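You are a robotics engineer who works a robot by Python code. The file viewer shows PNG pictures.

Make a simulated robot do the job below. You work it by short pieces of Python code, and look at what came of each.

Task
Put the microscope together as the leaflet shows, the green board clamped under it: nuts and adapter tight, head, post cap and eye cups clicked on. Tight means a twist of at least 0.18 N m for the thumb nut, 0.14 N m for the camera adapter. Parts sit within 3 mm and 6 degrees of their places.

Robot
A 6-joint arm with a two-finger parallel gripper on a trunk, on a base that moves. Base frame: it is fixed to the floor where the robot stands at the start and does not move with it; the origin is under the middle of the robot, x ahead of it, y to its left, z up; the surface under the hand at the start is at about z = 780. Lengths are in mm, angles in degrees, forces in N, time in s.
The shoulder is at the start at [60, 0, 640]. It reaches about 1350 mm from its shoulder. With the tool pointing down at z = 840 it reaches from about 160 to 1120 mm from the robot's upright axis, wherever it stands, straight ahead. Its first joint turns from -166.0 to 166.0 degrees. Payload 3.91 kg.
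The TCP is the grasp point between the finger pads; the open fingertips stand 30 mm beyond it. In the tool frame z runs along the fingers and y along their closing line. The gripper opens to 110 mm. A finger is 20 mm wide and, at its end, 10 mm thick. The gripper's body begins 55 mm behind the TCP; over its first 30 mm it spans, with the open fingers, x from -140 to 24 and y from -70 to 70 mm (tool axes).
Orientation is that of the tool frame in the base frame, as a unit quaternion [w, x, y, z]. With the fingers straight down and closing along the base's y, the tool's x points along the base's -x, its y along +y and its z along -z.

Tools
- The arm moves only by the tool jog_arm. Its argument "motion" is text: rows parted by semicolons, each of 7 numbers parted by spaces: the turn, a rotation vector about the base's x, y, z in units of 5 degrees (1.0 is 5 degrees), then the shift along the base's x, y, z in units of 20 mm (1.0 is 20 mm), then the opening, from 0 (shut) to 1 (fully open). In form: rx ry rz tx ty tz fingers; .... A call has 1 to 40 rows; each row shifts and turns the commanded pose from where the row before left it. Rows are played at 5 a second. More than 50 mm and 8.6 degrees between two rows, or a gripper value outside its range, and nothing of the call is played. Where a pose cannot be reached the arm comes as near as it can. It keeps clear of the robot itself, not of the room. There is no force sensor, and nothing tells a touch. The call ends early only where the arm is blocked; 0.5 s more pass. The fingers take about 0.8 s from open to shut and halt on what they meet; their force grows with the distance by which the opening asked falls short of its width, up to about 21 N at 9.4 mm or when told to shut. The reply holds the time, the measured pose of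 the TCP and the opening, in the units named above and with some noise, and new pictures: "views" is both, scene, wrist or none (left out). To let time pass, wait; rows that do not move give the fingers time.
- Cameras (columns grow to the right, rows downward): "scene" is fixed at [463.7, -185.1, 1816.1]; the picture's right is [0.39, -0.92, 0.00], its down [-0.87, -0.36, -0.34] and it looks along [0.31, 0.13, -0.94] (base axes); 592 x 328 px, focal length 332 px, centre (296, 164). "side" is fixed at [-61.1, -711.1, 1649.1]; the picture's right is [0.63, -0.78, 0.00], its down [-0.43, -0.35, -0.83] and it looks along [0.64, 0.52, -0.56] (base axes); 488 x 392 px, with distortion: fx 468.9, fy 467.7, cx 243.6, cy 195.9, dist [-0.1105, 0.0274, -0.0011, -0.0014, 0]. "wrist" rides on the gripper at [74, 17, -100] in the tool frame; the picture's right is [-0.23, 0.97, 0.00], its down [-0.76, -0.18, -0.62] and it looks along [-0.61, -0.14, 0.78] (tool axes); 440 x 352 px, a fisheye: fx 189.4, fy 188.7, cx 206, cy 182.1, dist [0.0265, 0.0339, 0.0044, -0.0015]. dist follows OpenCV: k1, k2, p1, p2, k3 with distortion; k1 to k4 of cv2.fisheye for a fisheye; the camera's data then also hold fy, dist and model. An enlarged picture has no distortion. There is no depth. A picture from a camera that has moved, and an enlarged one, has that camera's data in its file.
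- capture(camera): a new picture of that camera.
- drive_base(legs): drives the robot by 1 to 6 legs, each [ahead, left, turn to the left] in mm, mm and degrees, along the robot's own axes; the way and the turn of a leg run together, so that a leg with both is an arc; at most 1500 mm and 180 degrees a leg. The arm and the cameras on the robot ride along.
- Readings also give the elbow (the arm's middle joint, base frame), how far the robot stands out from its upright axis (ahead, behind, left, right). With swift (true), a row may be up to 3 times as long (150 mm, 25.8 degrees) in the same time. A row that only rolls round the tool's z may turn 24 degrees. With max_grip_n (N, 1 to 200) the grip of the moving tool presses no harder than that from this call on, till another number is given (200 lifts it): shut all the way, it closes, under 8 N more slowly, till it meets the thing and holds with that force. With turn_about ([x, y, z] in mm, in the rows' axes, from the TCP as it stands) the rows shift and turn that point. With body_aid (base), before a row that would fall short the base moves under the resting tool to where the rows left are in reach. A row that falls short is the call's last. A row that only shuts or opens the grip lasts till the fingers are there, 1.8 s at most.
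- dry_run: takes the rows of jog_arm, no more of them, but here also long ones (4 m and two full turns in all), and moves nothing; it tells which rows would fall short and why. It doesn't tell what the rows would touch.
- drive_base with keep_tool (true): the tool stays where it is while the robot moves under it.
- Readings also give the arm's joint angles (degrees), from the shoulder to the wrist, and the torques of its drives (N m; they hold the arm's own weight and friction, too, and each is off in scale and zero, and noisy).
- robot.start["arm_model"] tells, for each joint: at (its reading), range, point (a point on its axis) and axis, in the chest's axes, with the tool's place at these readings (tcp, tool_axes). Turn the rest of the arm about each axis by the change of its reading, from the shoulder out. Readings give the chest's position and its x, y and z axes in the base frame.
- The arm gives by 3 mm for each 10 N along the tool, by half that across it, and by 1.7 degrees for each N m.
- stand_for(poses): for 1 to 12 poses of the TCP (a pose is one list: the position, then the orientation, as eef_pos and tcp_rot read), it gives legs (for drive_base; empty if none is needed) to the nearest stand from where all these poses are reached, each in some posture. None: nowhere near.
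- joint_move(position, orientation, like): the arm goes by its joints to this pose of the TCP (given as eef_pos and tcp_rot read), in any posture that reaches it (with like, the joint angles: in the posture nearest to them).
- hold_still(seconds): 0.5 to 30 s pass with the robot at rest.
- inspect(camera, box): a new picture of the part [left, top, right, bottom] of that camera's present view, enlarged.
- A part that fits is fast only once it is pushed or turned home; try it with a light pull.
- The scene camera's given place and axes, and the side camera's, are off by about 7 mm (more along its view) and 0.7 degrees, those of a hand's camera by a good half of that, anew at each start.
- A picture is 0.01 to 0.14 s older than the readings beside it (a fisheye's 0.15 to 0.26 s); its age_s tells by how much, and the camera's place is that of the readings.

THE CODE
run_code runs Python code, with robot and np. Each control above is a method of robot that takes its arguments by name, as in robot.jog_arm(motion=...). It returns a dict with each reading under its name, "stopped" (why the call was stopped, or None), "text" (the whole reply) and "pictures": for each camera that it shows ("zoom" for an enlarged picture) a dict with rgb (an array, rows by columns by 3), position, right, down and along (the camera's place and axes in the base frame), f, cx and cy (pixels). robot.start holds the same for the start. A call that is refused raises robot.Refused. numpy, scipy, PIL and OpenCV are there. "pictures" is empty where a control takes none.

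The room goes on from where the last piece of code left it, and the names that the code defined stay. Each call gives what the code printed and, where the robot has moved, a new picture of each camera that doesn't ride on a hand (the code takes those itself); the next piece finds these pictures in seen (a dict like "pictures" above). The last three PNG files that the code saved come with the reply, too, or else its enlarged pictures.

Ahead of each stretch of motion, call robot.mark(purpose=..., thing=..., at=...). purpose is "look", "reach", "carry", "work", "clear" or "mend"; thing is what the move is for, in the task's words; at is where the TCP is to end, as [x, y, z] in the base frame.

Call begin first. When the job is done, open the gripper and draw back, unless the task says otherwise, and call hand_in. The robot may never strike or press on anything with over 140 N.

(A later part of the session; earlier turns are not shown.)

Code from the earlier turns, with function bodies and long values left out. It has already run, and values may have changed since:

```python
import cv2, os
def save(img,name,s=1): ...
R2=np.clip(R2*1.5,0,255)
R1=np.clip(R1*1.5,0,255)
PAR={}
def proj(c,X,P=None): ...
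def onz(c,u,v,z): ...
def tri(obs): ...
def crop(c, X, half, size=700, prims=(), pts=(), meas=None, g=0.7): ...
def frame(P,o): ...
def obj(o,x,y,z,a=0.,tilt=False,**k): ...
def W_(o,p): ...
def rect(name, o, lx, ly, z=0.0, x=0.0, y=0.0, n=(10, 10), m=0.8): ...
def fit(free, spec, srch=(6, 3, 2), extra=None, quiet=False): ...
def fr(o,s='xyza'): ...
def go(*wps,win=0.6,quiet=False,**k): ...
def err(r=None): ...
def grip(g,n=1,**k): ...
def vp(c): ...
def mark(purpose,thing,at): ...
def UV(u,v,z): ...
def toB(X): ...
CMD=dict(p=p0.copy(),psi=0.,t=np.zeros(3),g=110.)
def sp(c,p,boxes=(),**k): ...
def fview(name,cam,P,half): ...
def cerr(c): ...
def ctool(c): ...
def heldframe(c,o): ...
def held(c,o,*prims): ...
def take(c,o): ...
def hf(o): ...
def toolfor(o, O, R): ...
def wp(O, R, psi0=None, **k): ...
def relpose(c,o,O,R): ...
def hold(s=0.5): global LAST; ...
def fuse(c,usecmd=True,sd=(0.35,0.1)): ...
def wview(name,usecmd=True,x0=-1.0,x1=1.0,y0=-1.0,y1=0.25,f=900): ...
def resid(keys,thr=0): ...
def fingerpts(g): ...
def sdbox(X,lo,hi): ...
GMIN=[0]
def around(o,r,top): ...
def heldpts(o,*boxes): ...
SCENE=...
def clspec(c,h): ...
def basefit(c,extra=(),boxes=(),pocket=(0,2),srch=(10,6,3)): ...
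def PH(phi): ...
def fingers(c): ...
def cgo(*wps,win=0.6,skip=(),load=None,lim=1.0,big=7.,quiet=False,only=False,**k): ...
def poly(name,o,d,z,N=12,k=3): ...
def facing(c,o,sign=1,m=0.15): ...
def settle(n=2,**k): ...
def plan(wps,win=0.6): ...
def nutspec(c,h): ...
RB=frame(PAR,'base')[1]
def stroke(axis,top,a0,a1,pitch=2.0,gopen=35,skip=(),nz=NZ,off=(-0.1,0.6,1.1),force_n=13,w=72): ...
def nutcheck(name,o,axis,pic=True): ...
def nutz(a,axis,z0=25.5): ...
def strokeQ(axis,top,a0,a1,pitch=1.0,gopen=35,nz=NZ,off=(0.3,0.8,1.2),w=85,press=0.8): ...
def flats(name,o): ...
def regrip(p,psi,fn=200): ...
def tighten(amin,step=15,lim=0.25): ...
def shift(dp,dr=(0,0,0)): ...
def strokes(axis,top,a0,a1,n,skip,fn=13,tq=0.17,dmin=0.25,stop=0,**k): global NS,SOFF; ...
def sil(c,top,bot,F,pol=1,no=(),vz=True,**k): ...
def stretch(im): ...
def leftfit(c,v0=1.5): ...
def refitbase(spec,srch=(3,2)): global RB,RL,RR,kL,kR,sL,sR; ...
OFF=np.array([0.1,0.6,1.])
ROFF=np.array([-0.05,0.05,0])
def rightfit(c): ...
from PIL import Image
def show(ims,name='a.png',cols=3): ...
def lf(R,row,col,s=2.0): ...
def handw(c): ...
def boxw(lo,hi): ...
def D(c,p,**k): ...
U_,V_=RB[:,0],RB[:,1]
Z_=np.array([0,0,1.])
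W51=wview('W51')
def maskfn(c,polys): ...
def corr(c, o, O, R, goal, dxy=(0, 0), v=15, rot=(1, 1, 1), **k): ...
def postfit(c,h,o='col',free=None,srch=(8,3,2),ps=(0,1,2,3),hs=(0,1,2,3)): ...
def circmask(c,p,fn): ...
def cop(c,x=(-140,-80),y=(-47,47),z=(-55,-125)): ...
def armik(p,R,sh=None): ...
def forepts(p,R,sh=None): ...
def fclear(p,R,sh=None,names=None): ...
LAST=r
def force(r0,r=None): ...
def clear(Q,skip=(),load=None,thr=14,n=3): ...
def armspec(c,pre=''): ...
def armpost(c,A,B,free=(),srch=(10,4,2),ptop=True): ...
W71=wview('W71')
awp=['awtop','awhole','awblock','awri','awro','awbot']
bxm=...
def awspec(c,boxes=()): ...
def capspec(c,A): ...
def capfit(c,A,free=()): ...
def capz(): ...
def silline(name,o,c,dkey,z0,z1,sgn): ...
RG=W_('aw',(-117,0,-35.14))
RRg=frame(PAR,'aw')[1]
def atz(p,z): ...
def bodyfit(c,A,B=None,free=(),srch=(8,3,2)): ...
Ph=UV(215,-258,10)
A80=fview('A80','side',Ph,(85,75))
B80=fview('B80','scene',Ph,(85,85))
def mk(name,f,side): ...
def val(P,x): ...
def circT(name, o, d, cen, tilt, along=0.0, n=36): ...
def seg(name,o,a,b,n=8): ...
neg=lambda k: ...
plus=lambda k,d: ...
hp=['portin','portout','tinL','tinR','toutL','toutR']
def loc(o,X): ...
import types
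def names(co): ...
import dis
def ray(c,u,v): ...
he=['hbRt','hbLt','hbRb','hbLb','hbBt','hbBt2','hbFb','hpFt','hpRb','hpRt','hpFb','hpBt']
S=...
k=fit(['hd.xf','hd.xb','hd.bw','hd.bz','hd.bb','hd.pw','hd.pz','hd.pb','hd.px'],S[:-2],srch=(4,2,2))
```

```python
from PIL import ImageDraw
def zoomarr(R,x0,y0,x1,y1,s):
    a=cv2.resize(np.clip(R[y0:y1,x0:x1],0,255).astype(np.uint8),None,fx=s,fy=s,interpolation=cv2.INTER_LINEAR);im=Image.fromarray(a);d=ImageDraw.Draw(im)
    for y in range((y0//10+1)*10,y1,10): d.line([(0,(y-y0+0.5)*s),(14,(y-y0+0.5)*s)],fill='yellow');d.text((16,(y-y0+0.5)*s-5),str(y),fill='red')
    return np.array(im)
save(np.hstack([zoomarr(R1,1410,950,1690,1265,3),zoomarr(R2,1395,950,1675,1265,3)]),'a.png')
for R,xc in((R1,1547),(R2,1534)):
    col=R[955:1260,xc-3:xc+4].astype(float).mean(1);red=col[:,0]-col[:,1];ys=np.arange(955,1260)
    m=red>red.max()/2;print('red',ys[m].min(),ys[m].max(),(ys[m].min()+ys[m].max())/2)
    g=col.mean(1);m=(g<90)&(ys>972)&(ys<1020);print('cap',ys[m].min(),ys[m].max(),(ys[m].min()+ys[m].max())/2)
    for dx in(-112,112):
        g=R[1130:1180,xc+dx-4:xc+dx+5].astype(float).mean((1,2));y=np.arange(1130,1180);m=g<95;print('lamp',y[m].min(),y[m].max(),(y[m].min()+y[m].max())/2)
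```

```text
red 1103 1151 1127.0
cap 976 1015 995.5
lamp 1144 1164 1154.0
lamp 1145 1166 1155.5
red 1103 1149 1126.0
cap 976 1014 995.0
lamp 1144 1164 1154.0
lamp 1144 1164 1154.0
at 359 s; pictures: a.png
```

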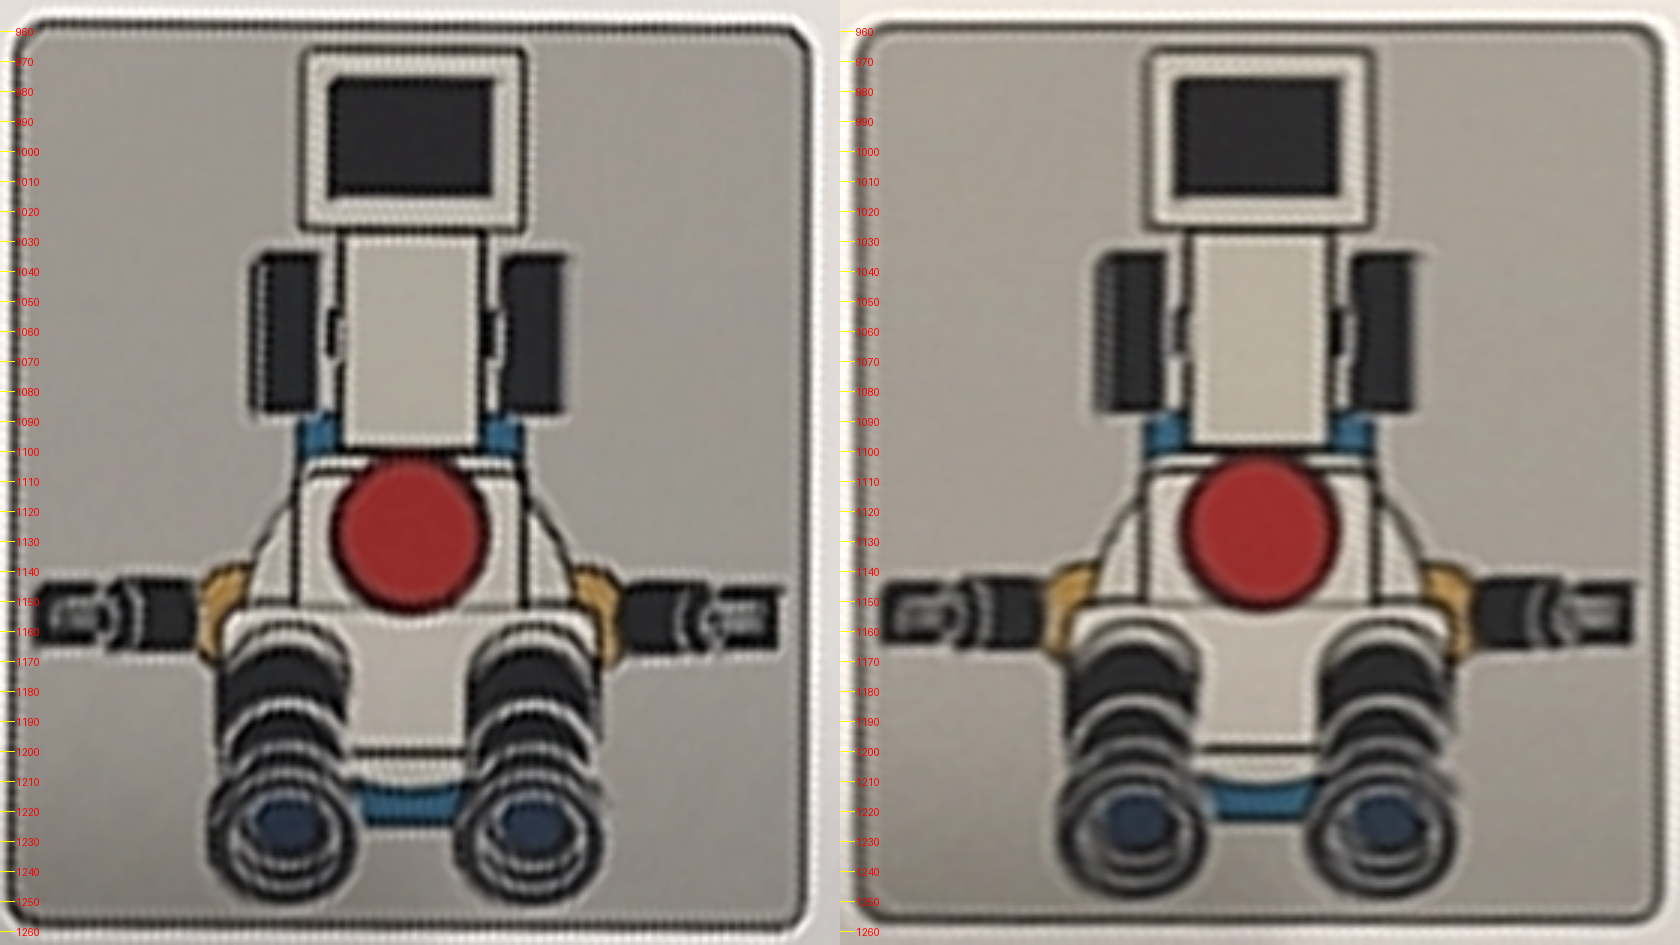

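```python
SCENE['body']=([-30,-29.2,119],[40.3,29.2,165]);SCENE['bodyK']=([-12,-42,131],[12,42,155]);GMIN[0]=0
SCENE.pop('head',None)
SCENE['hdB']=([186,-287.2,-20],[255.2,-229,7]);SCENE['hdP']=([186,-306,-5],[222.3,-210,9]);SCENE['hdO']=([225,-273,7],[255,-243,29.3])
SCENE['hdL']=([171,-243,7],[214,-211,50]);SCENE['hdR']=([171,-305,7],[214,-273,50])
Oh=W_('hd',(0,0,0));Gh=W_('hd',(-19.3,0,-37.5+30.9));p0=CMD['p'].copy();print(toB(Gh))
OFF[:]=[-0.3,-2.1,-0.3]
pa=[dict(g=86,T=0.4),dict(p=p0+[0,0,34],v=100)]
pb=[dict(p=UV(50,-120,215),v=190),dict(p=Gh+[0,0,105]-OFF,psi=PAR['hd.a']+90,t=-ROFF,g=84,v=190),dict(p=Gh+[0,0,55]-OFF,v=110),dict(p=Gh-OFF,v=55,s=1)]
CMD['g']=70.;Q=cgo(*pa,*pb,only=True,skip=['body']);CMD['g']=0.
```

```text
[ 220.78 -258.04   22.63]
clearance (24 rows): fingers-hdL 1.9@24.0, fingers-hdR 6.0@20.0, fingers-hdB 6.8@22.7, fingers-hdO 7.0@23.0, fingers-hdP 8.0@21.3, fingers-armK 9.8@2.0, fingers-armK2 9.9@0.3, fingers-armB 11.9@1.3
forearm (152.5, 'hdR')
at 359 s; pictures: none, as the robot has not moved
```

```python
mark('clear','zoom body',pa[-1]['p']);go(*pa)
mark('reach','head',Gh)
cgo(pb[0],pb[1],dict(p=Gh+[0,0,62]-OFF,v=90,s=1),big=8,lim=3)
hold(0.5);W81=wview('W81');A81=fview('A81','side',RG+30*U_+30*Z_,(130,110));B81=fview('B81','scene',RG+30*U_+30*Z_,(130,130))
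def headspec(c,n=''):
    return [sp(c,n+p,pol=1,thr=2) for p in('portin','tinL','tinR')]+[sp(c,n+'portout',sides=[0,1],pol=1,thr=5),sp(c,n+'hpRb',pol=-1,thr=4),sp(c,n+'hbLt',pol=-1,thr=4)]
fuse(W81,usecmd=False,sd=(1.,0.12))
k=fit(vp(W81),headspec(W81),srch=(10,4,2),quiet=True);resid(k);print(cerr(W81),RB.T@(ctool(W81)[0]-Gh))
show([crop(W81,W_('hd',(-25,0,-10)),75,size=900,prims=hp+he,meas=k,g=0.6),crop(B81,RG+30*U_+30*Z_,100,size=900,prims=awp)],'a.png',2)
```

```text
t=360.6 pos=[811.2, 120.8, 1018.6] psi=59.3 err=[ 0.16 -2.45  1.43] rot=[ 0.03  0.15 -0.12] gap=85.8 tq=[-0.72, -31.64, -1.23, -18.15, 0.27, 0.09, -0.07] j=[-10.8, 5.0, 0.0, 89.9, -0.2, 84.7, -48.4]
clearance (15 rows): fingers-hdL 7.0@15.0, fingers-hdR 9.4@15.0
forearm (188.0, 'cap')
t=364.6 pos=[867.3, -208.6, 891.2] psi=59.4 err=[ 0.39 -1.63 -0.71] rot=[ 0.06 -0.21 -0.21] gap=84.5 tq=[-1.17, -39.49, -1.57, -17.33, 0.35, -0.02, -0.06] j=[16.6, 13.4, 0.0, 92.6, -0.1, 73.4, -75.8]
W81/hbLt:8:0.24 W81/hpRb:7:1.07 W81/portin:30:0.25 W81/portout:18:0.21 W81/tinL:32:0.12 W81/tinR:30:0.17
(array([ 0.01, -1.94, -1.3 ]), array([ 0.1 , -0.37, -0.2 ])) [ 0.18  0.3  61.  ]
at 365 s; pictures: scene, side, a.png
```

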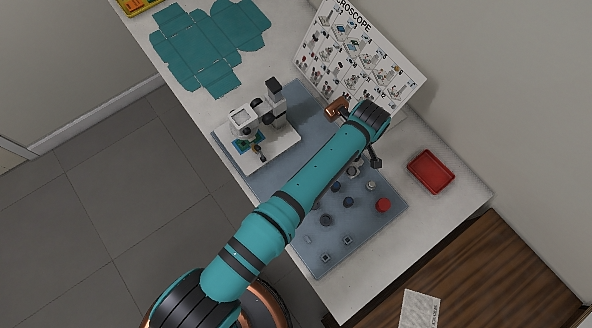

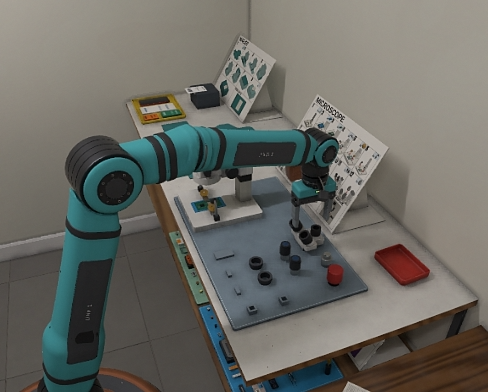

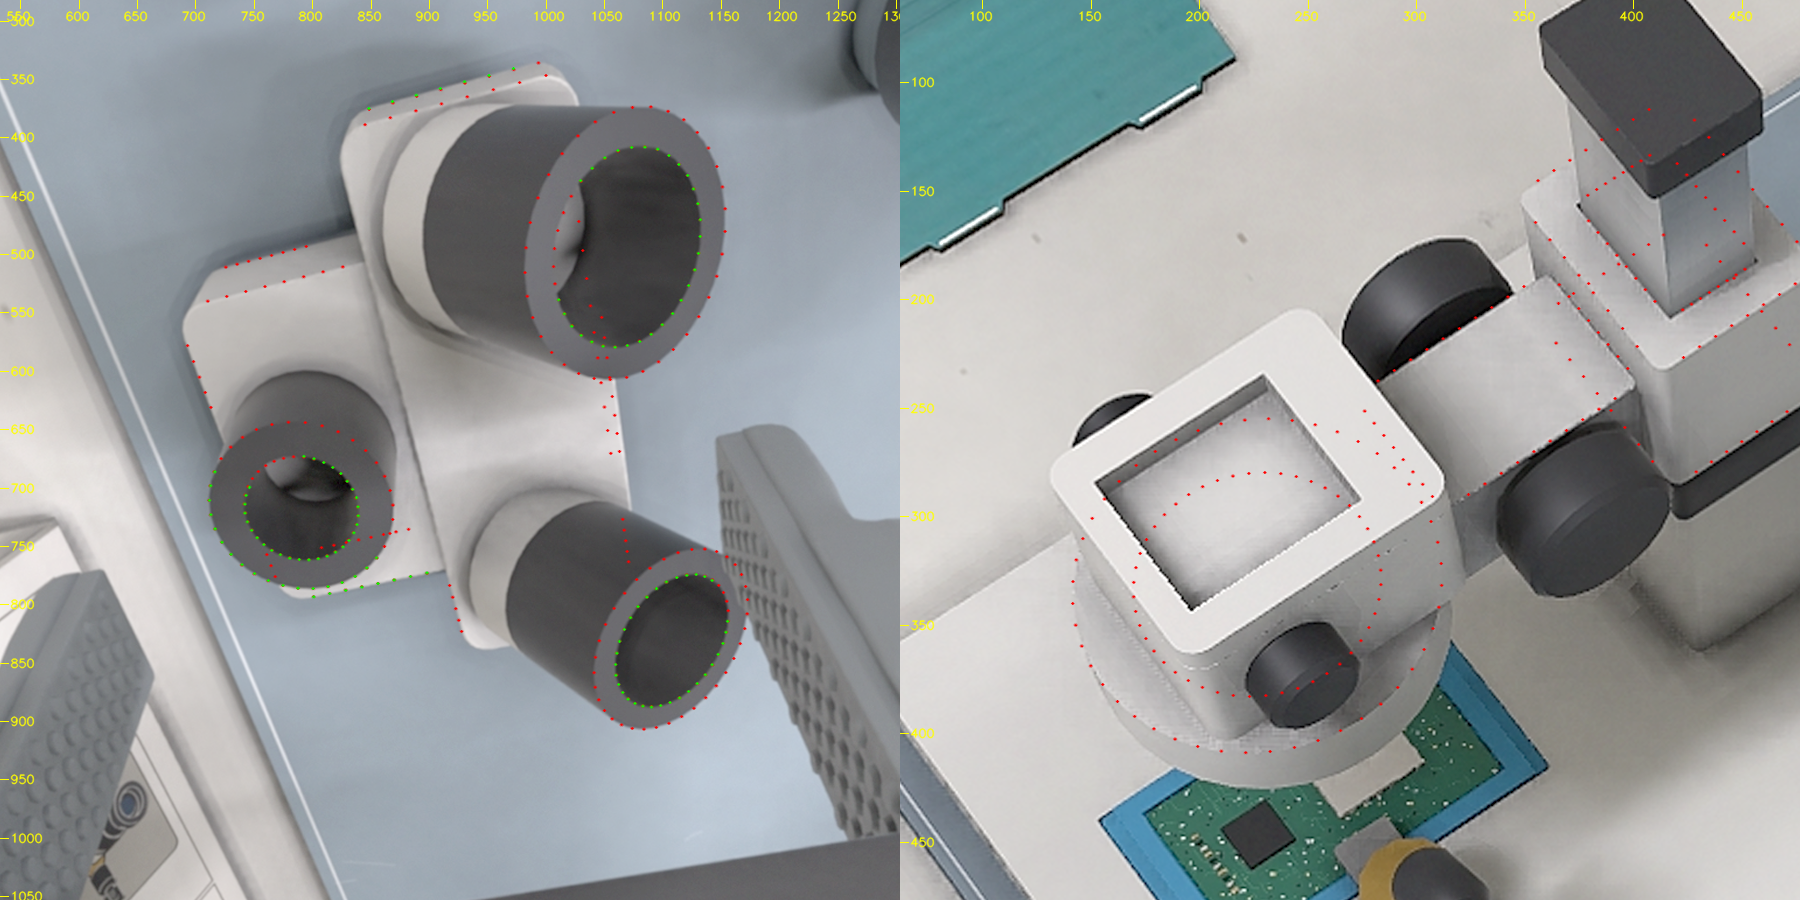

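```python
r0=dict(LAST)
go(dict(p=CMD['p']-0.3*U_-0.3*V_-60.8*Z_,psi=CMD['psi']+0.15,t=CMD['t']+[0,0.25,0],v=60,s=1));print(force(r0));hold(0.5)
W82=wview('W82');fuse(W82,usecmd=False,sd=(1.,0.12))
k=fit(vp(W82),headspec(W82)[:4],srch=(10,4,2),quiet=True);resid(k);print(cerr(W82),RB.T@(ctool(W82)[0]-Gh))
take(W82,'hd');print({k_:round(v,2) for k_,v in PAR.items() if k_.startswith('hdH.')})
obj('bw',*(RG+46*RRg[:,2]),a=PAR['aw.a'],tilt=True);PAR['bw.p']=PAR['aw.p'];PAR['bw.r']=PAR['aw.r']
rect('bwhole','bw','body.hl','body.hw',n=(10,10),m=0.75);rect('bwtop','bw','body.l','body.w',x='body.ox',n=(10,10),m=0.7);rect('bwbot','bw','body.l','body.w',x='body.ox',z='body.bz',n=(10,10),m=0.7)
k2=fit(fr('bw','xya'),[D(B81,'bwhole',pol=1,thr=3),D(B81,'bwtop',sides=[0,3],pol=-1,thr=3)],srch=(4,2));print(toB(W_('bw',(0,0,0))))
show([crop(W82,W_('hd',(-25,0,-10)),75,size=900,prims=hp+he,meas=k,g=0.6),crop(B81,RG+46*Z_,60,size=900,prims=['bwhole','bwtop'],meas=k2)],'a.png',2)
```

```text
t=367.3 pos=[867.6, -207.3, 831.5] psi=59.6 err=[ 1.1  -0.22  0.39] rot=[-0.13  0.09  0.21] gap=84.5 tq=[-1.3, -40.55, -1.19, -17.42, 0.29, -0.02, -0.08] j=[16.5, 15.0, 0.0, 96.8, -0.4, 68.1, -76.1]
[-1.52  1.05]
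W82/portin:34:0.39 W82/portout:18:0.23 W82/tinR:35:0.28
(array([ 0.26, -1.09, -0.37]), array([-0.22, -0.05,  0.16])) [-0.33  0.86  1.13]
{'hdH.x': -0.99, 'hdH.y': -19.63, 'hdH.z': 5.45, 'hdH.a': -90.26, 'hdH.p': np.float64(0.05), 'hdH.r': np.float64(0.46)}
bw.x=806.82(0.06)  bw.y=124.92(0.07)  bw.a=-30.52(0.23)
   res B81/bwhole:40:0.09 B81/bwtop:20:0.24
[ -0.31  -0.65 164.94]
at 368 s; pictures: scene, side, a.png
```

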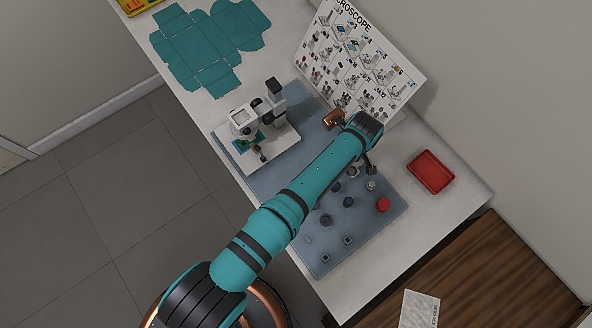

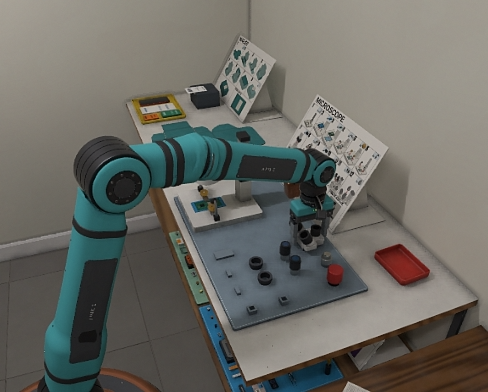

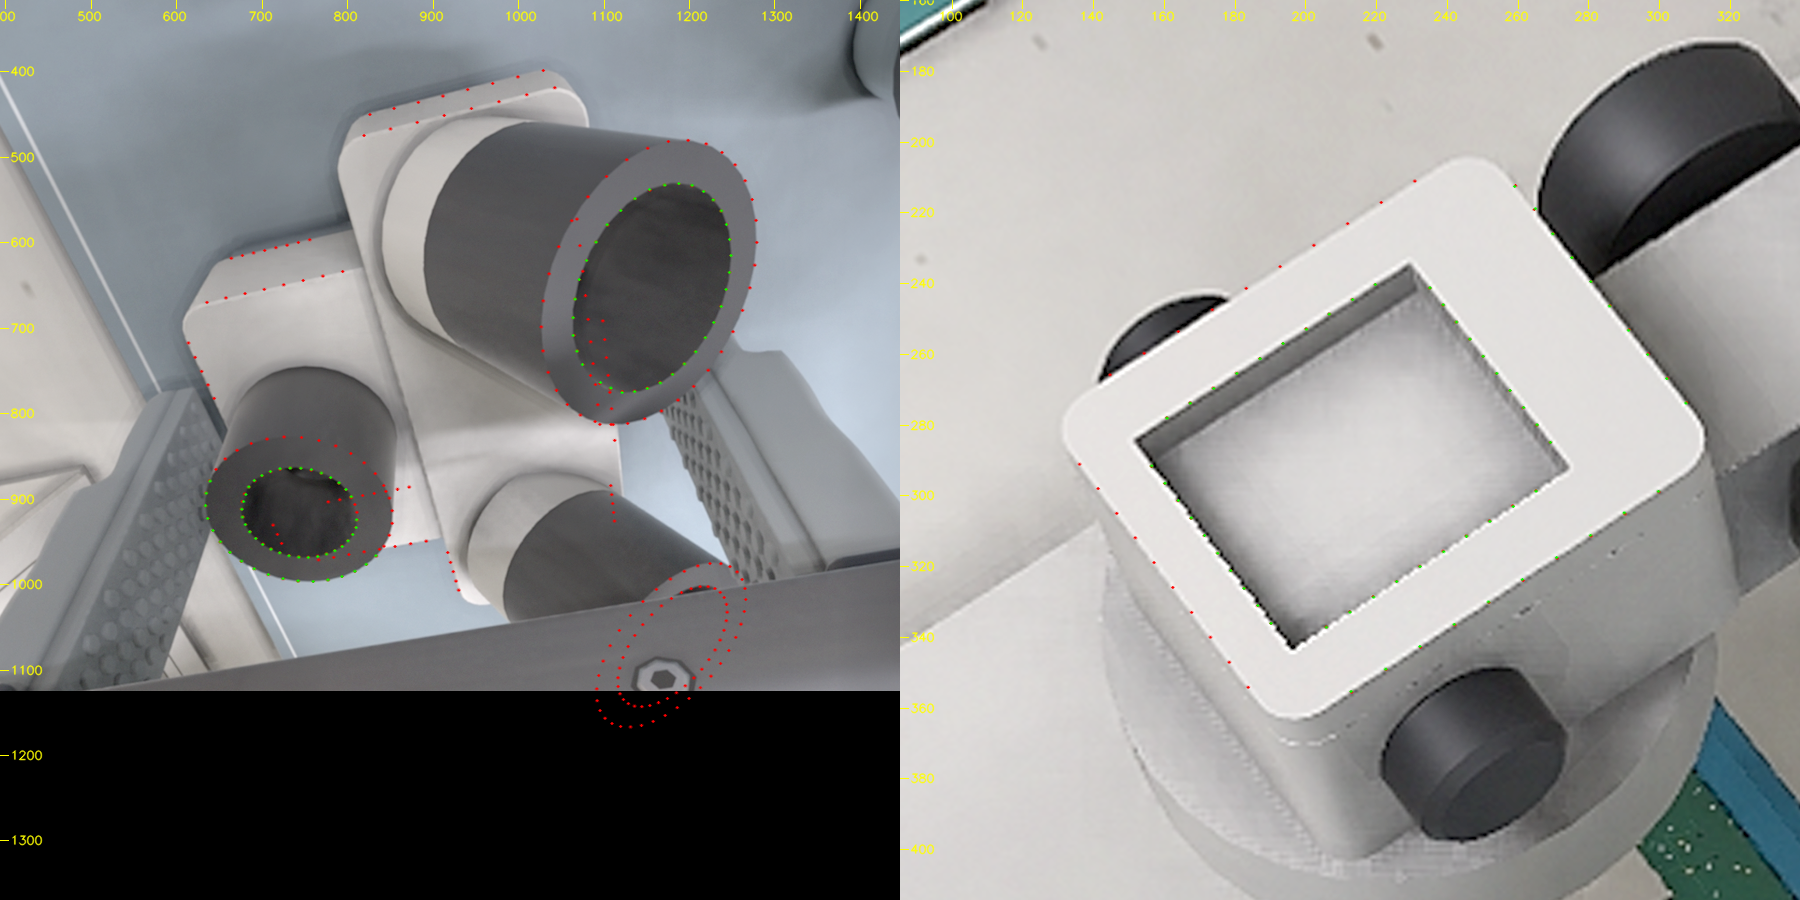

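```python
grip(0,2);GMIN[0]=69;PAR['hdH.a']=-90.;PAR['hdH.y']=-19.5
for n in('hdB','hdP','hdO','hdL','hdR'): SCENE.pop(n)
SCENE['hdHolder']=([188,-287,-20],[252,-229,-12])
ldh=heldpts('hd',([-54,-29,-42],[15,29,-21]),([-42,-19,-50],[2,19,-42]),([-69,-48,-35],[-18,48,21]))
OFF[:]=[0.1,-0.9,-0.3];ROFF[:]=[0.05,0.,0.05]
HX=20.1;HZ=41.9
def hdgoal(h): O,R=frame(PAR,'bw');return O+R@[HX,0,HZ+h],R
w=wp(*toolfor('hd',*hdgoal(13)),psi0=59.5);print(w,toB(w['p']))
p0=CMD['p'].copy();zc=w['p'][2]+16
path=[dict(p=p0+[0,0,25],v=60),dict(p=p0+[0,0,100]+10*V_,v=150),dict(p=atz(UV(90,-165,0),zc),v=190),dict(p=atz(UV(5,-90,0),zc+3),v=170),dict(w,p=atz(w['p'],zc),v=120),dict(w,v=30,s=1)]
mark('carry','head',w['p']-[0,0,13])
cgo(*path,load=ldh,big=10,lim=3,skip=['hdHolder','mat'])
hold(0.7);r0=dict(LAST)
BW=W_('bw',(0,0,0))
W83=wview('W83');A83=fview('A83','side',BW,(90,90));B83=fview('B83','scene',BW,(90,90))
rect('spig','hd',44,38,z=-49.9,x=-20.1,n=(8,8),m=0.8)
h83=held(W83,'hd',*hp,*he,'spig')
show([crop(W83,BW+10*Z_,85,size=950,prims=h83+['bwtop','bwbot','awrb'],g=0.6),crop(A83,BW+10*Z_,60,size=950,prims=h83+['bwtop','bwbot','bwhole'],g=0.6)],'a.png',2)
```

```text
t=368.5 pos=[867.5, -207.4, 831.6] psi=59.6 err=[ 1.   -0.32  0.49] rot=[-0.13  0.09  0.21] gap=68.9 tq=[-1.99, -40.37, -1.4, -17.32, 0.35, -0.06, -0.02] j=[16.5, 15.0, 0.0, 96.8, -0.4, 68.2, -76.1]
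{'p': array([ 807.33,  126.42, 1021.65]), 'psi': np.float64(59.42583469310935), 't': array([-0.57, -0.26,  0.  ])} [ -0.63   0.89 214.67]
clearance (23 rows): load-body 6.4@23.0
forearm (174.2, 'ep1')
t=374.2 pos=[807.0, 124.0, 1020.8] psi=59.4 err=[-0.33 -2.42 -0.85] rot=[0.02 0.08 0.32] gap=68.9 tq=[-0.61, -34.63, -1.07, -19.75, 0.42, 0.08, -0.09] j=[-11.3, 4.7, 0.0, 89.9, -0.4, 85.2, -48.4]
at 375 s; pictures: scene, side, a.png
```

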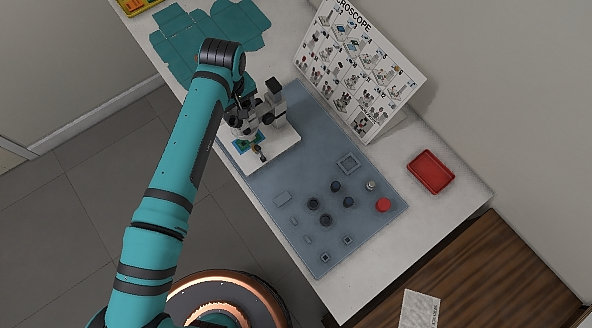

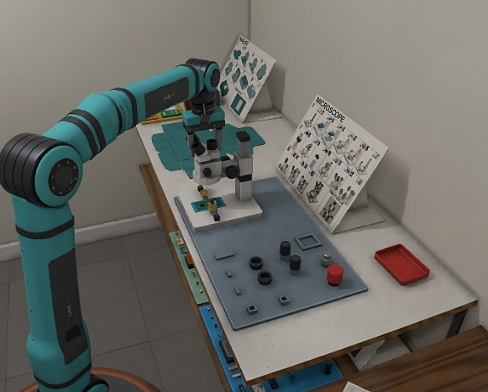

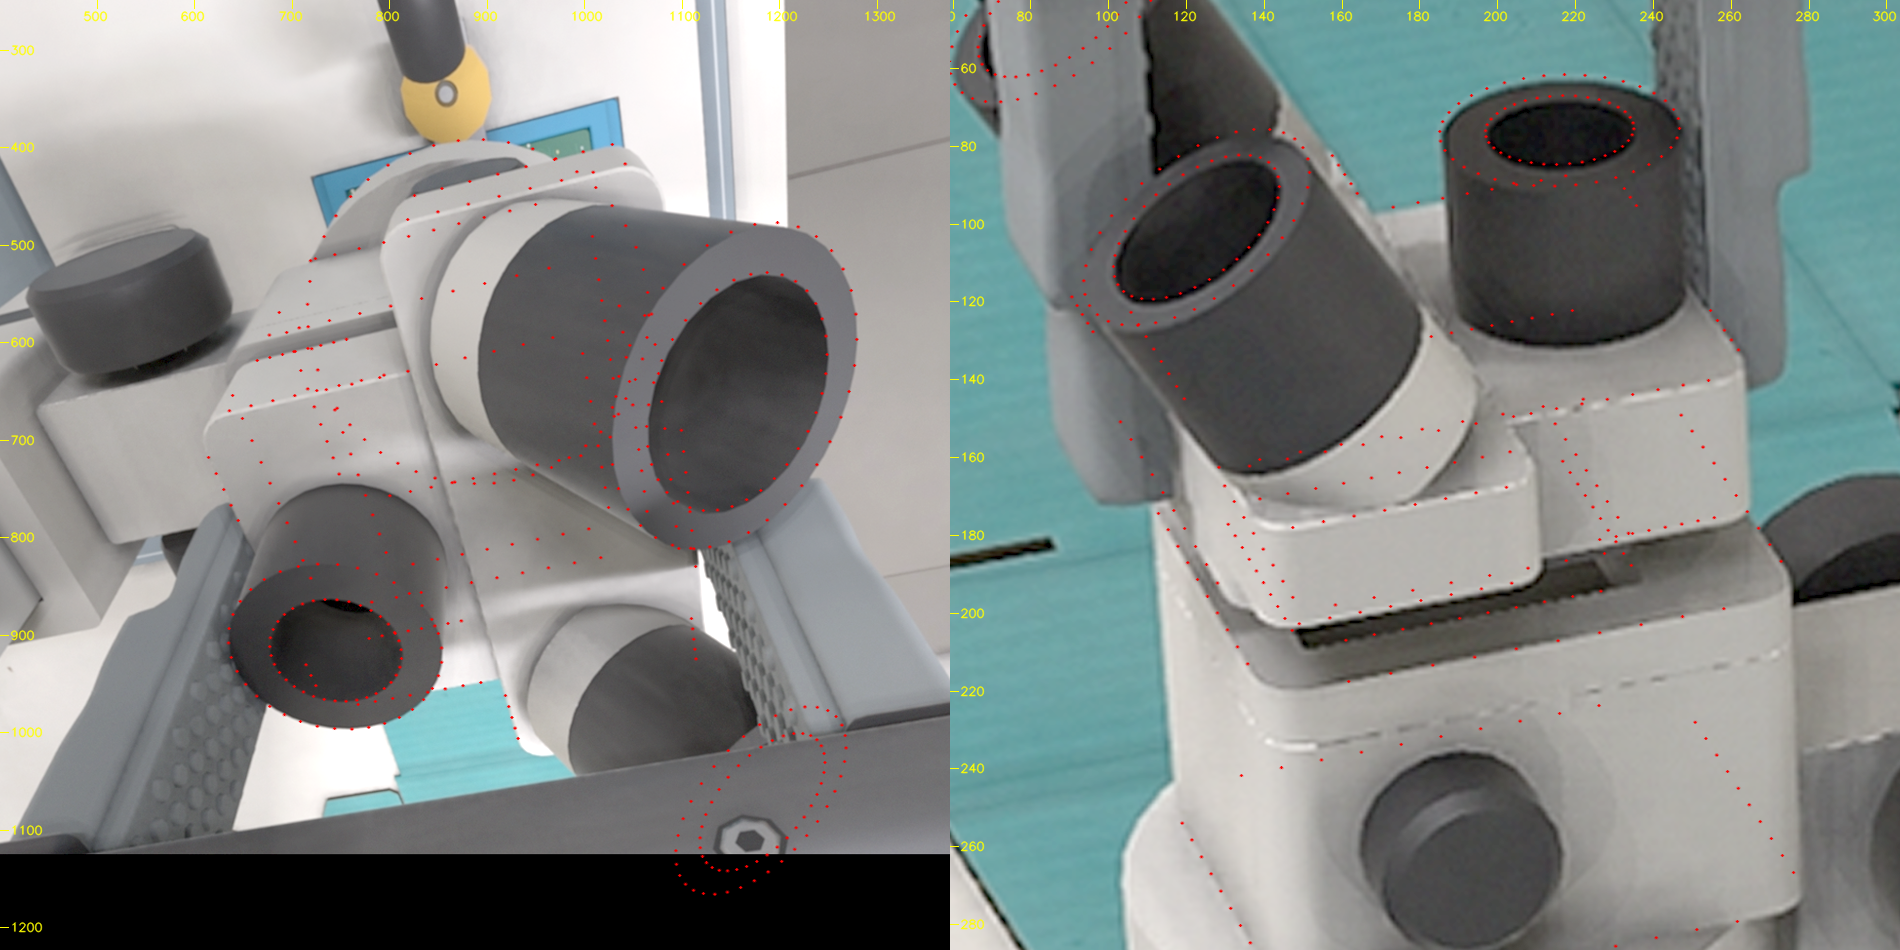

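```python
A84=fview('A84','side',Ph-20*Z_,(60,50));B84=fview('B84','scene',Ph-20*Z_,(60,60))
obj('hh',*W_('hd',(-20.1,0,-41.9)),a=PAR['hd.a']);PAR.update({'hh.l':47.,'hh.w':41.,'hh.L':62.,'hh.W':56.})
rect('hhin','hh','hh.l','hh.w',n=(8,8),m=0.7);rect('hhout','hh','hh.L','hh.W',n=(8,8),m=0.7)
def headfit(c,A,free=(),srch=(8,3,2)):
    fuse(c,usecmd=False,sd=(1.,0.12));h=held(c,'hd',*hp,*he,'spig');n=c['name']+':'
    z=toB(heldframe(c,'hd')(PAR)[0])[2]
    hb=[('base',(-36,-31,z-43),(37,31,z)),('base',(-50,-50,z-36),(4,50,z+22)),('base',(-32,-31,120),(42,31,164)),('base',(-14,-44,129),(14,44,157))]
    S=[D(c,n+'portin',pol=1,thr=2),D(c,n+'tinR',pol=1,thr=2),D(c,n+'portout',sides=[1],pol=1,thr=5),
       sp(c,'baseout',bxm+hb,sides=[0,2,3],thr=2.),sp(c,'pocket',bxm+hb,sides=[0,2,3],pol=1,thr=4),sp(c,'awrb',hb+[('base',(-44,-5,95),(44,44,125))],thr=3),
       D(A,n+'portin',pol=1,thr=3),D(A,n+'tinR',pol=1,thr=3),D(A,n+'hbRb',pol=-1,thr=5)]
    k=fit(vp(c)+list(free),S,srch=srch,quiet=True);resid(k)
    print(cerr(c),relpose(c,'hd',*hdgoal(0)));return k,h
k3=fit(['bw.z'],[D(A83,'bwtop',sides=[3],thr=2)],srch=(2,2));print(toB(W_('bw',(0,0,0))))
k,h83=headfit(W83,A83,free=hf('hd'));print({k_:round(v,2) for k_,v in PAR.items() if k_.startswith('hdH.')})
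show([crop(A84,Ph-22*Z_,45,size=630,prims=['hhin','hhout'],g=0.6),crop(B84,Ph-22*Z_,45,size=630,prims=['hhin','hhout'],g=0.6),crop(A83,BW-10*V_+5*U_,32,size=630,prims=['W83:spig','bwtop','bwhole'],g=0.5,meas=k3)],'a.png',3)
```

```text
bw.z=971.91(0.13)
   res A83/bwtop:10:0.07
[ -0.31  -0.65 164.93]
A83/W83:hbRb:8:0.38 A83/W83:portin:36:0.14 A83/W83:tinR:36:0.07 W83/W83:portin:36:0.44 W83/W83:portout:9:0.46 W83/W83:tinR:36:0.29 W83/awrb:8:0.48 W83/baseout:31:0.05
(array([-0.33, -1.44, -0.54]), array([0.19, 0.14, 0.31])) (array([-0.09, -0.47, 12.57]), array([0.04, 0.2 , 0.04]))
{'hdH.x': -0.85, 'hdH.y': -19.48, 'hdH.z': 5.32, 'hdH.a': -90.22, 'hdH.p': 0.06, 'hdH.r': 0.45}
at 375 s; pictures: a.png
```

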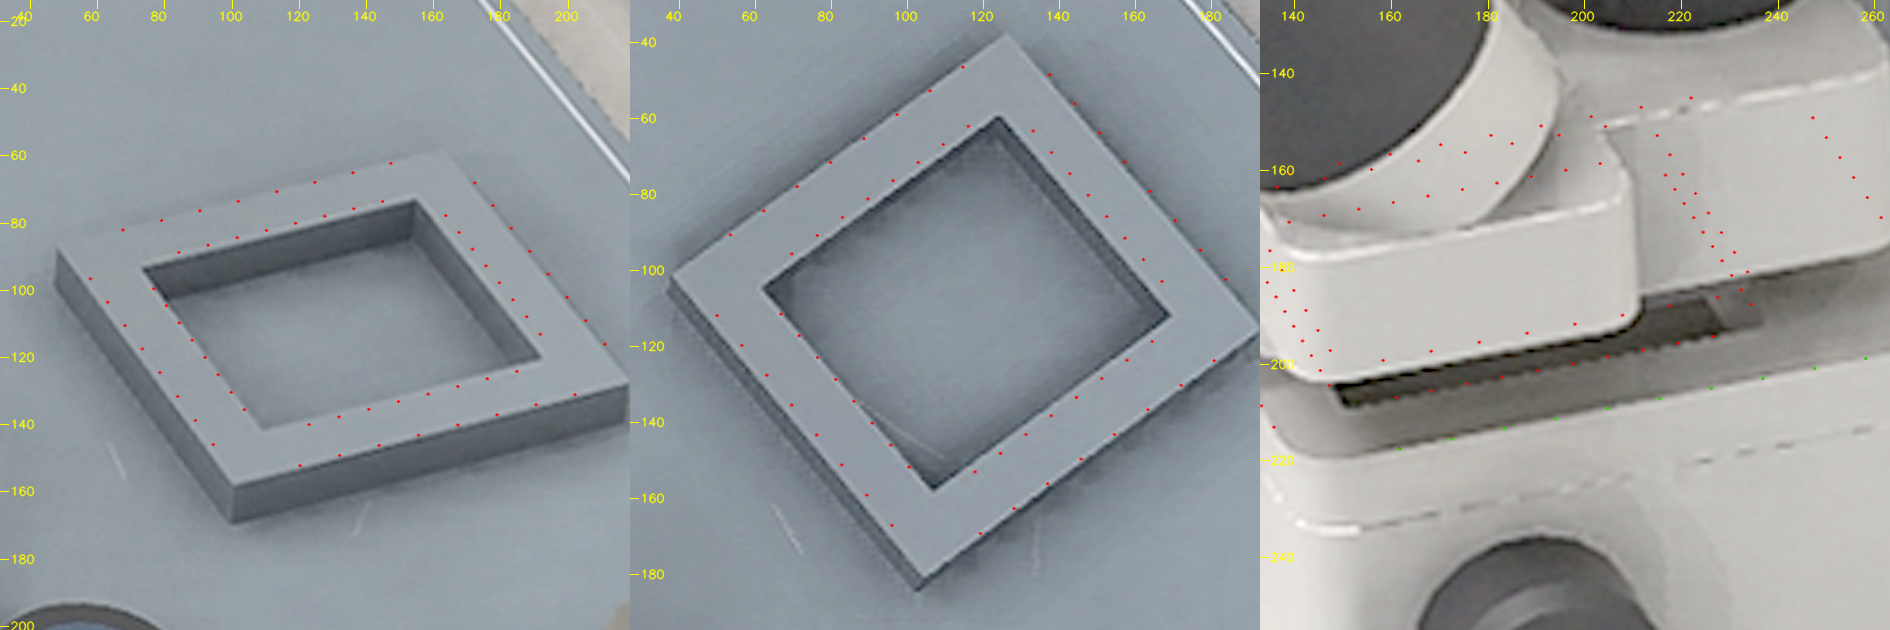

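```python
k=fit(fr('hh')+['hh.l','hh.w','hh.L','hh.W'],[D(A84,'hhin',sides=[0,1],pol=1,thr=3),D(B84,'hhin',pol=1,thr=3),D(A84,'hhout',sides=[2,3],pol=-1,thr=3),D(B84,'hhout',pol=-1,thr=2)],srch=(6,3,2))
print(loc('hd',W_('hh',(0,0,0))),toB(W_('hh',(0,0,0))))
show([crop(A84,Ph-22*Z_,45,size=630,prims=['hhin','hhout'],g=0.6,meas=k),crop(B84,Ph-22*Z_,45,size=630,prims=['hhin','hhout'],g=0.6,meas=k),crop(A83,BW-19*V_+5*U_+2*Z_,28,size=630,g=0.35)],'a.png',3)
```

```text
hh.x=865.06(0.11)  hh.y=-208.21(0.06)  hh.z=794.23(0.17)  hh.a=-30.58(0.20)  hh.l=44.60(0.17)  hh.w=38.56(0.18)  hh.L=62.68(0.17)  hh.W=56.72(0.18)
   res A84/hhin:16:0.04 B84/hhin:32:0.02 A84/hhout:16:0.05 B84/hhout:32:0.03
[-21.07  -0.04 -41.98] [ 219.02 -258.08  -12.75]
at 375 s; pictures: a.png
```

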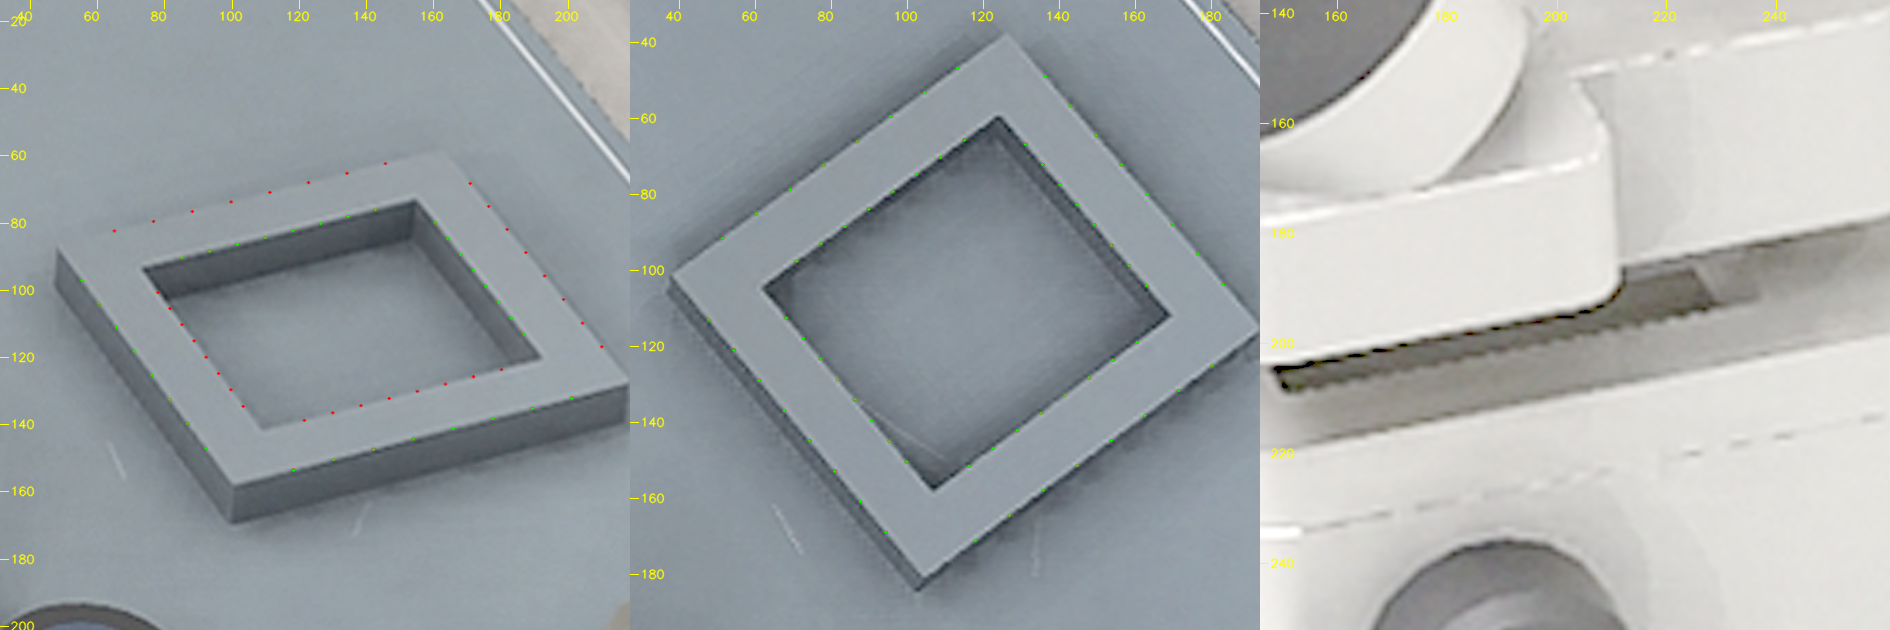

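```python
HX=21.05;HZ=42.0
rect('spig','hd',44,38,z=-49.5,x=-21.05,n=(8,8),m=0.8)
O,R=hdgoal(0)
w=corr(W83,'hd',O,R,(0,0,9.0),s=1,v=10,rot=(0.6,0.6,0.6));print(RB.T@(w['p']-CMD['p']),w)
go(w);hold(0.6);r0=dict(LAST)
W85=wview('W85');A85=fview('A85','side',BW,(90,90))
k,h85=headfit(W85,A85)
show([crop(A85,BW+10*Z_,55,size=900,prims=h85+['bwtop'],g=0.6,meas=k)],'a.png',2)
```

```text
[ 1.08  0.48 -3.5 ] {'p': array([ 808.5 ,  126.28, 1018.15]), 'psi': 59.401776988316044, 't': array([-0.66, -0.36,  0.  ]), 'v': 10, 's': 1}
t=376.0 pos=[807.7, 124.7, 1017.0] psi=59.4 err=[-0.8  -1.58 -1.15] rot=[0.1  0.17 0.34] gap=68.9 tq=[-1.12, -34.21, -0.97, -19.97, 0.43, 0.0, -0.06] j=[-11.4, 4.9, 0.0, 90.0, -0.4, 84.8, -48.3]
A85/W85:hbRb:8:0.42 A85/W85:portin:36:0.13 A85/W85:tinR:36:0.08 W85/W85:portin:36:0.45 W85/W85:portout:9:0.48 W85/W85:tinR:36:0.30 W85/awrb:7:0.34 W85/baseout:30:0.06
(array([-0.14, -0.58, -0.29]), array([0.28, 0.22, 0.33])) (array([-0.26,  0.85,  9.21]), array([0.05, 0.19, 0.03]))
at 377 s; pictures: scene, side, a.png
```

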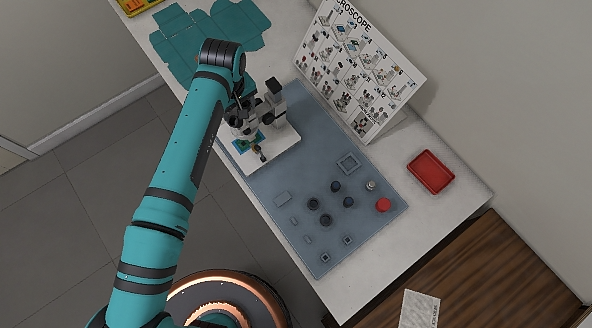

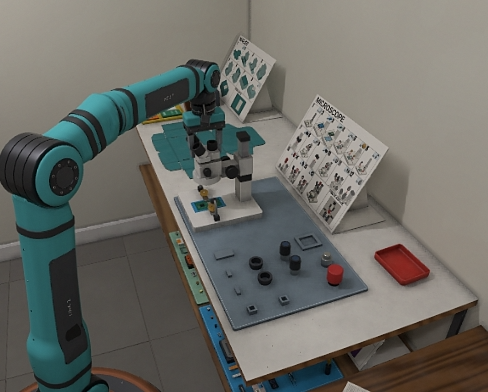

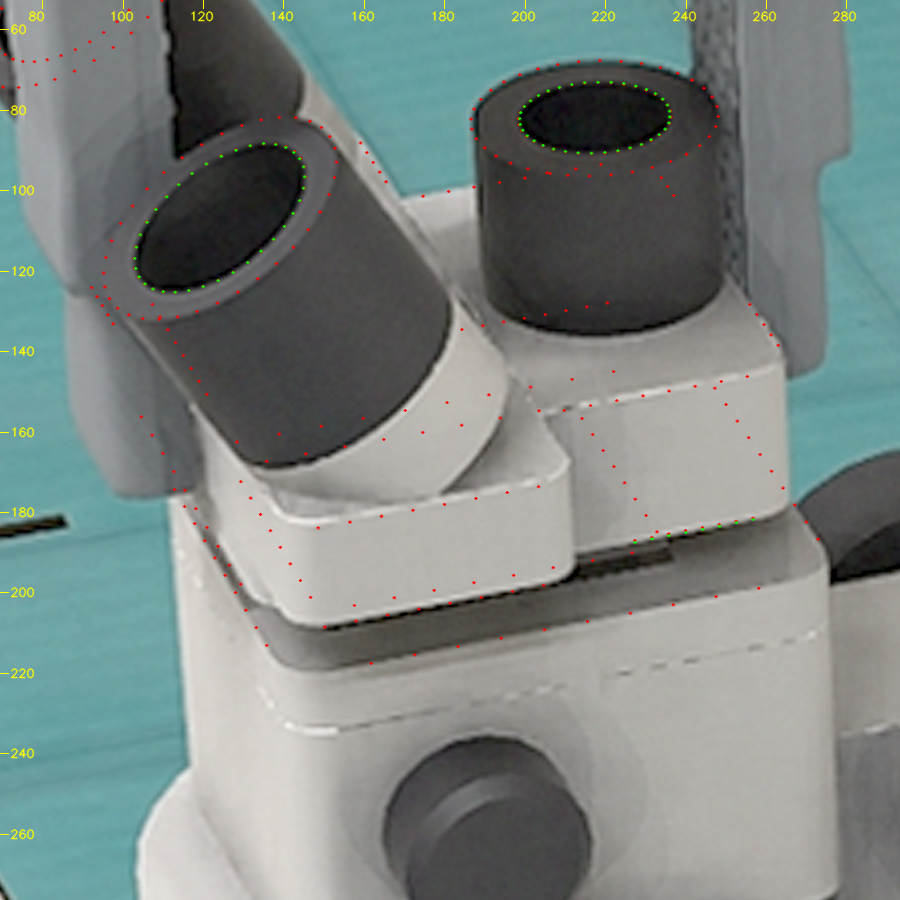

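```python
ez=frame(PAR,'bw')[1][:,2]
go(dict(p=CMD['p']-0.6*V_+0.1*U_-0.4*ez,T=0.2),dict(p=CMD['p']-0.6*V_+0.1*U_-4.6*ez,v=8,s=1));print(force(r0))
W86=wview('W86');A86=fview('A86','side',BW,(90,90))
k,h86=headfit(W86,A86)
show([crop(A86,BW+10*Z_,55,size=900,prims=h86+['bwtop'],g=0.6,meas=k)],'a.png',2)
```

```text
t=378.3 pos=[809.2, 124.9, 1013.1] psi=59.4 err=[ 0.88 -0.81 -0.45] rot=[0.36 0.19 0.34] gap=68.9 tq=[0.49, -32.55, -1.59, -20.02, -0.25, -0.06, 0.06] j=[-11.2, 4.9, 0.0, 90.4, -0.3, 84.5, -48.6]
[1.9  0.74]
A86/W86:hbRb:8:0.44 A86/W86:portin:36:0.17 A86/W86:tinR:36:0.23 W86/W86:portin:36:0.47 W86/W86:portout:9:0.49 W86/W86:tinR:36:0.29 W86/awrb:8:0.99 W86/baseout:30:0.24
(array([ 0.67, -1.17,  0.25]), array([0.3 , 0.34, 0.32])) (array([0.85, 0.15, 5.11]), array([0.01, 0.31, 0.02]))
at 378 s; pictures: scene, side, a.png
```

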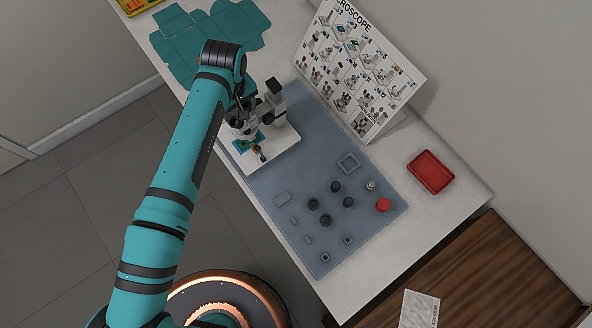

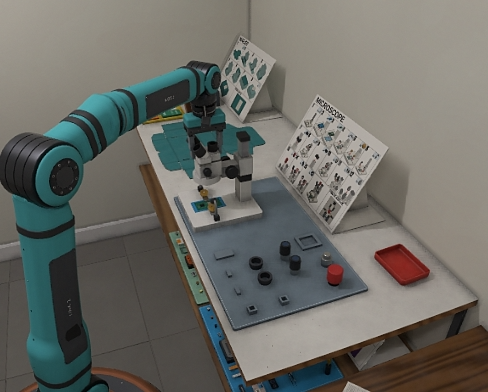

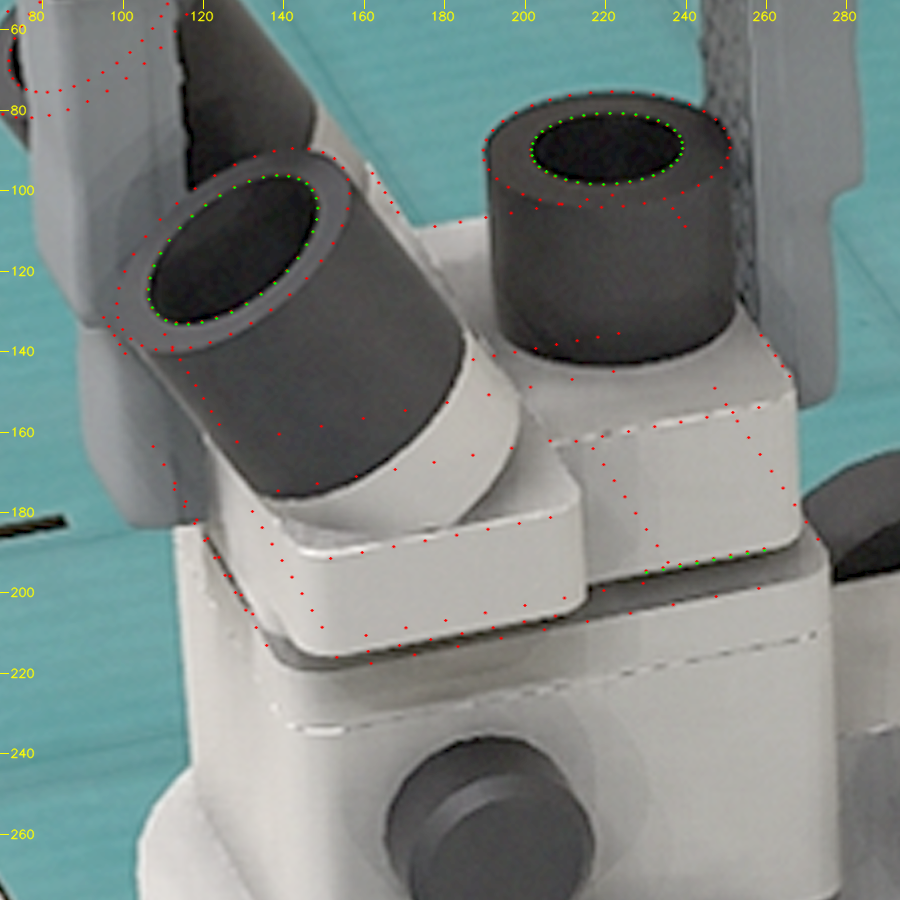

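```python
mark('work','head',CMD['p']-6*Z_)
obj('hw',*heldframe(W86,'hd')(PAR)[0],a=PAR['bw.a'],tilt=True);PAR['hw.p']=PAR['bw.p'];PAR['hw.r']=PAR['bw.r']
circT('wportin','hw','hd.pi',(0,0,0),0);circT('wportout','hw','hd.po',(0,0,0),0)
for s,y in(('L','hd.ty'),('R',neg('hd.ty'))):
    circT('wtin'+s,'hw','hd.ti',('hd.tx',y,'hd.tz'),'hd.ta');circT('wtout'+s,'hw','hd.to',('hd.tx',y,'hd.tz'),'hd.ta')
seg('bwseam','bw',(-22,-29.1,-8),(33,-29.1,-8),12)
def headz():
    A=fview('Ah','side',BW,(70,70))
    fit(['hw.z','hw.x'],[D(A,'wportin',pol=1,thr=3),D(A,'wtinR',pol=1,thr=3)],srch=(7,3,2),quiet=True)
    obj('kn',*W_('bw',(0,-41.5,-22)),a=PAR['bw.a']) if 'kn.x' not in PAR else None
    return toB(W_('hw',(-21.05,0,-42))).round(2),A
print(headz()[0])
for i,dz in enumerate((3,2.2,2.2,2.2,2.2,2.2,2.2)):
    go(dict(p=CMD['p']-dz*ez-(0.35*U_ if i==0 else 0),v=11,s=1),quiet=True);F=force(r0);z,A=headz();print(i,F.round(1),z,err()[0],LAST['finger_gap'])
    if F.mean()>19: break
show([crop(A,BW+10*Z_,55,size=900,prims=['wportin','wtinR','bwtop','bwbot','awro'],g=0.6)],'a.png',2)
```

```text
[  0.59  -0.47 170.12]
0 [-1.1 -0.6] [  3.07   1.   167.77] [ 0.26 -1.68 -1.45] 68.9
1 [2.1 3.7] [  3.98   1.53 167.15] [ 0.54 -1.78  0.55] 68.9
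2 [7.1 7.1] [  3.79   1.42 166.17] [ 1.82 -1.97  3.55] 68.9
3 [ 9.4 13.5] [  3.83   1.45 165.73] [ 1.6  -2.17  5.65] 68.9
4 [14.1 19.8] [  3.64   1.33 165.71] [ 1.49 -2.17  7.75] 68.9
5 [16.8 22.5] [  3.67   1.35 165.54] [ 1.37 -2.26  9.85] 68.6
at 385 s; pictures: scene, side, a.png
```

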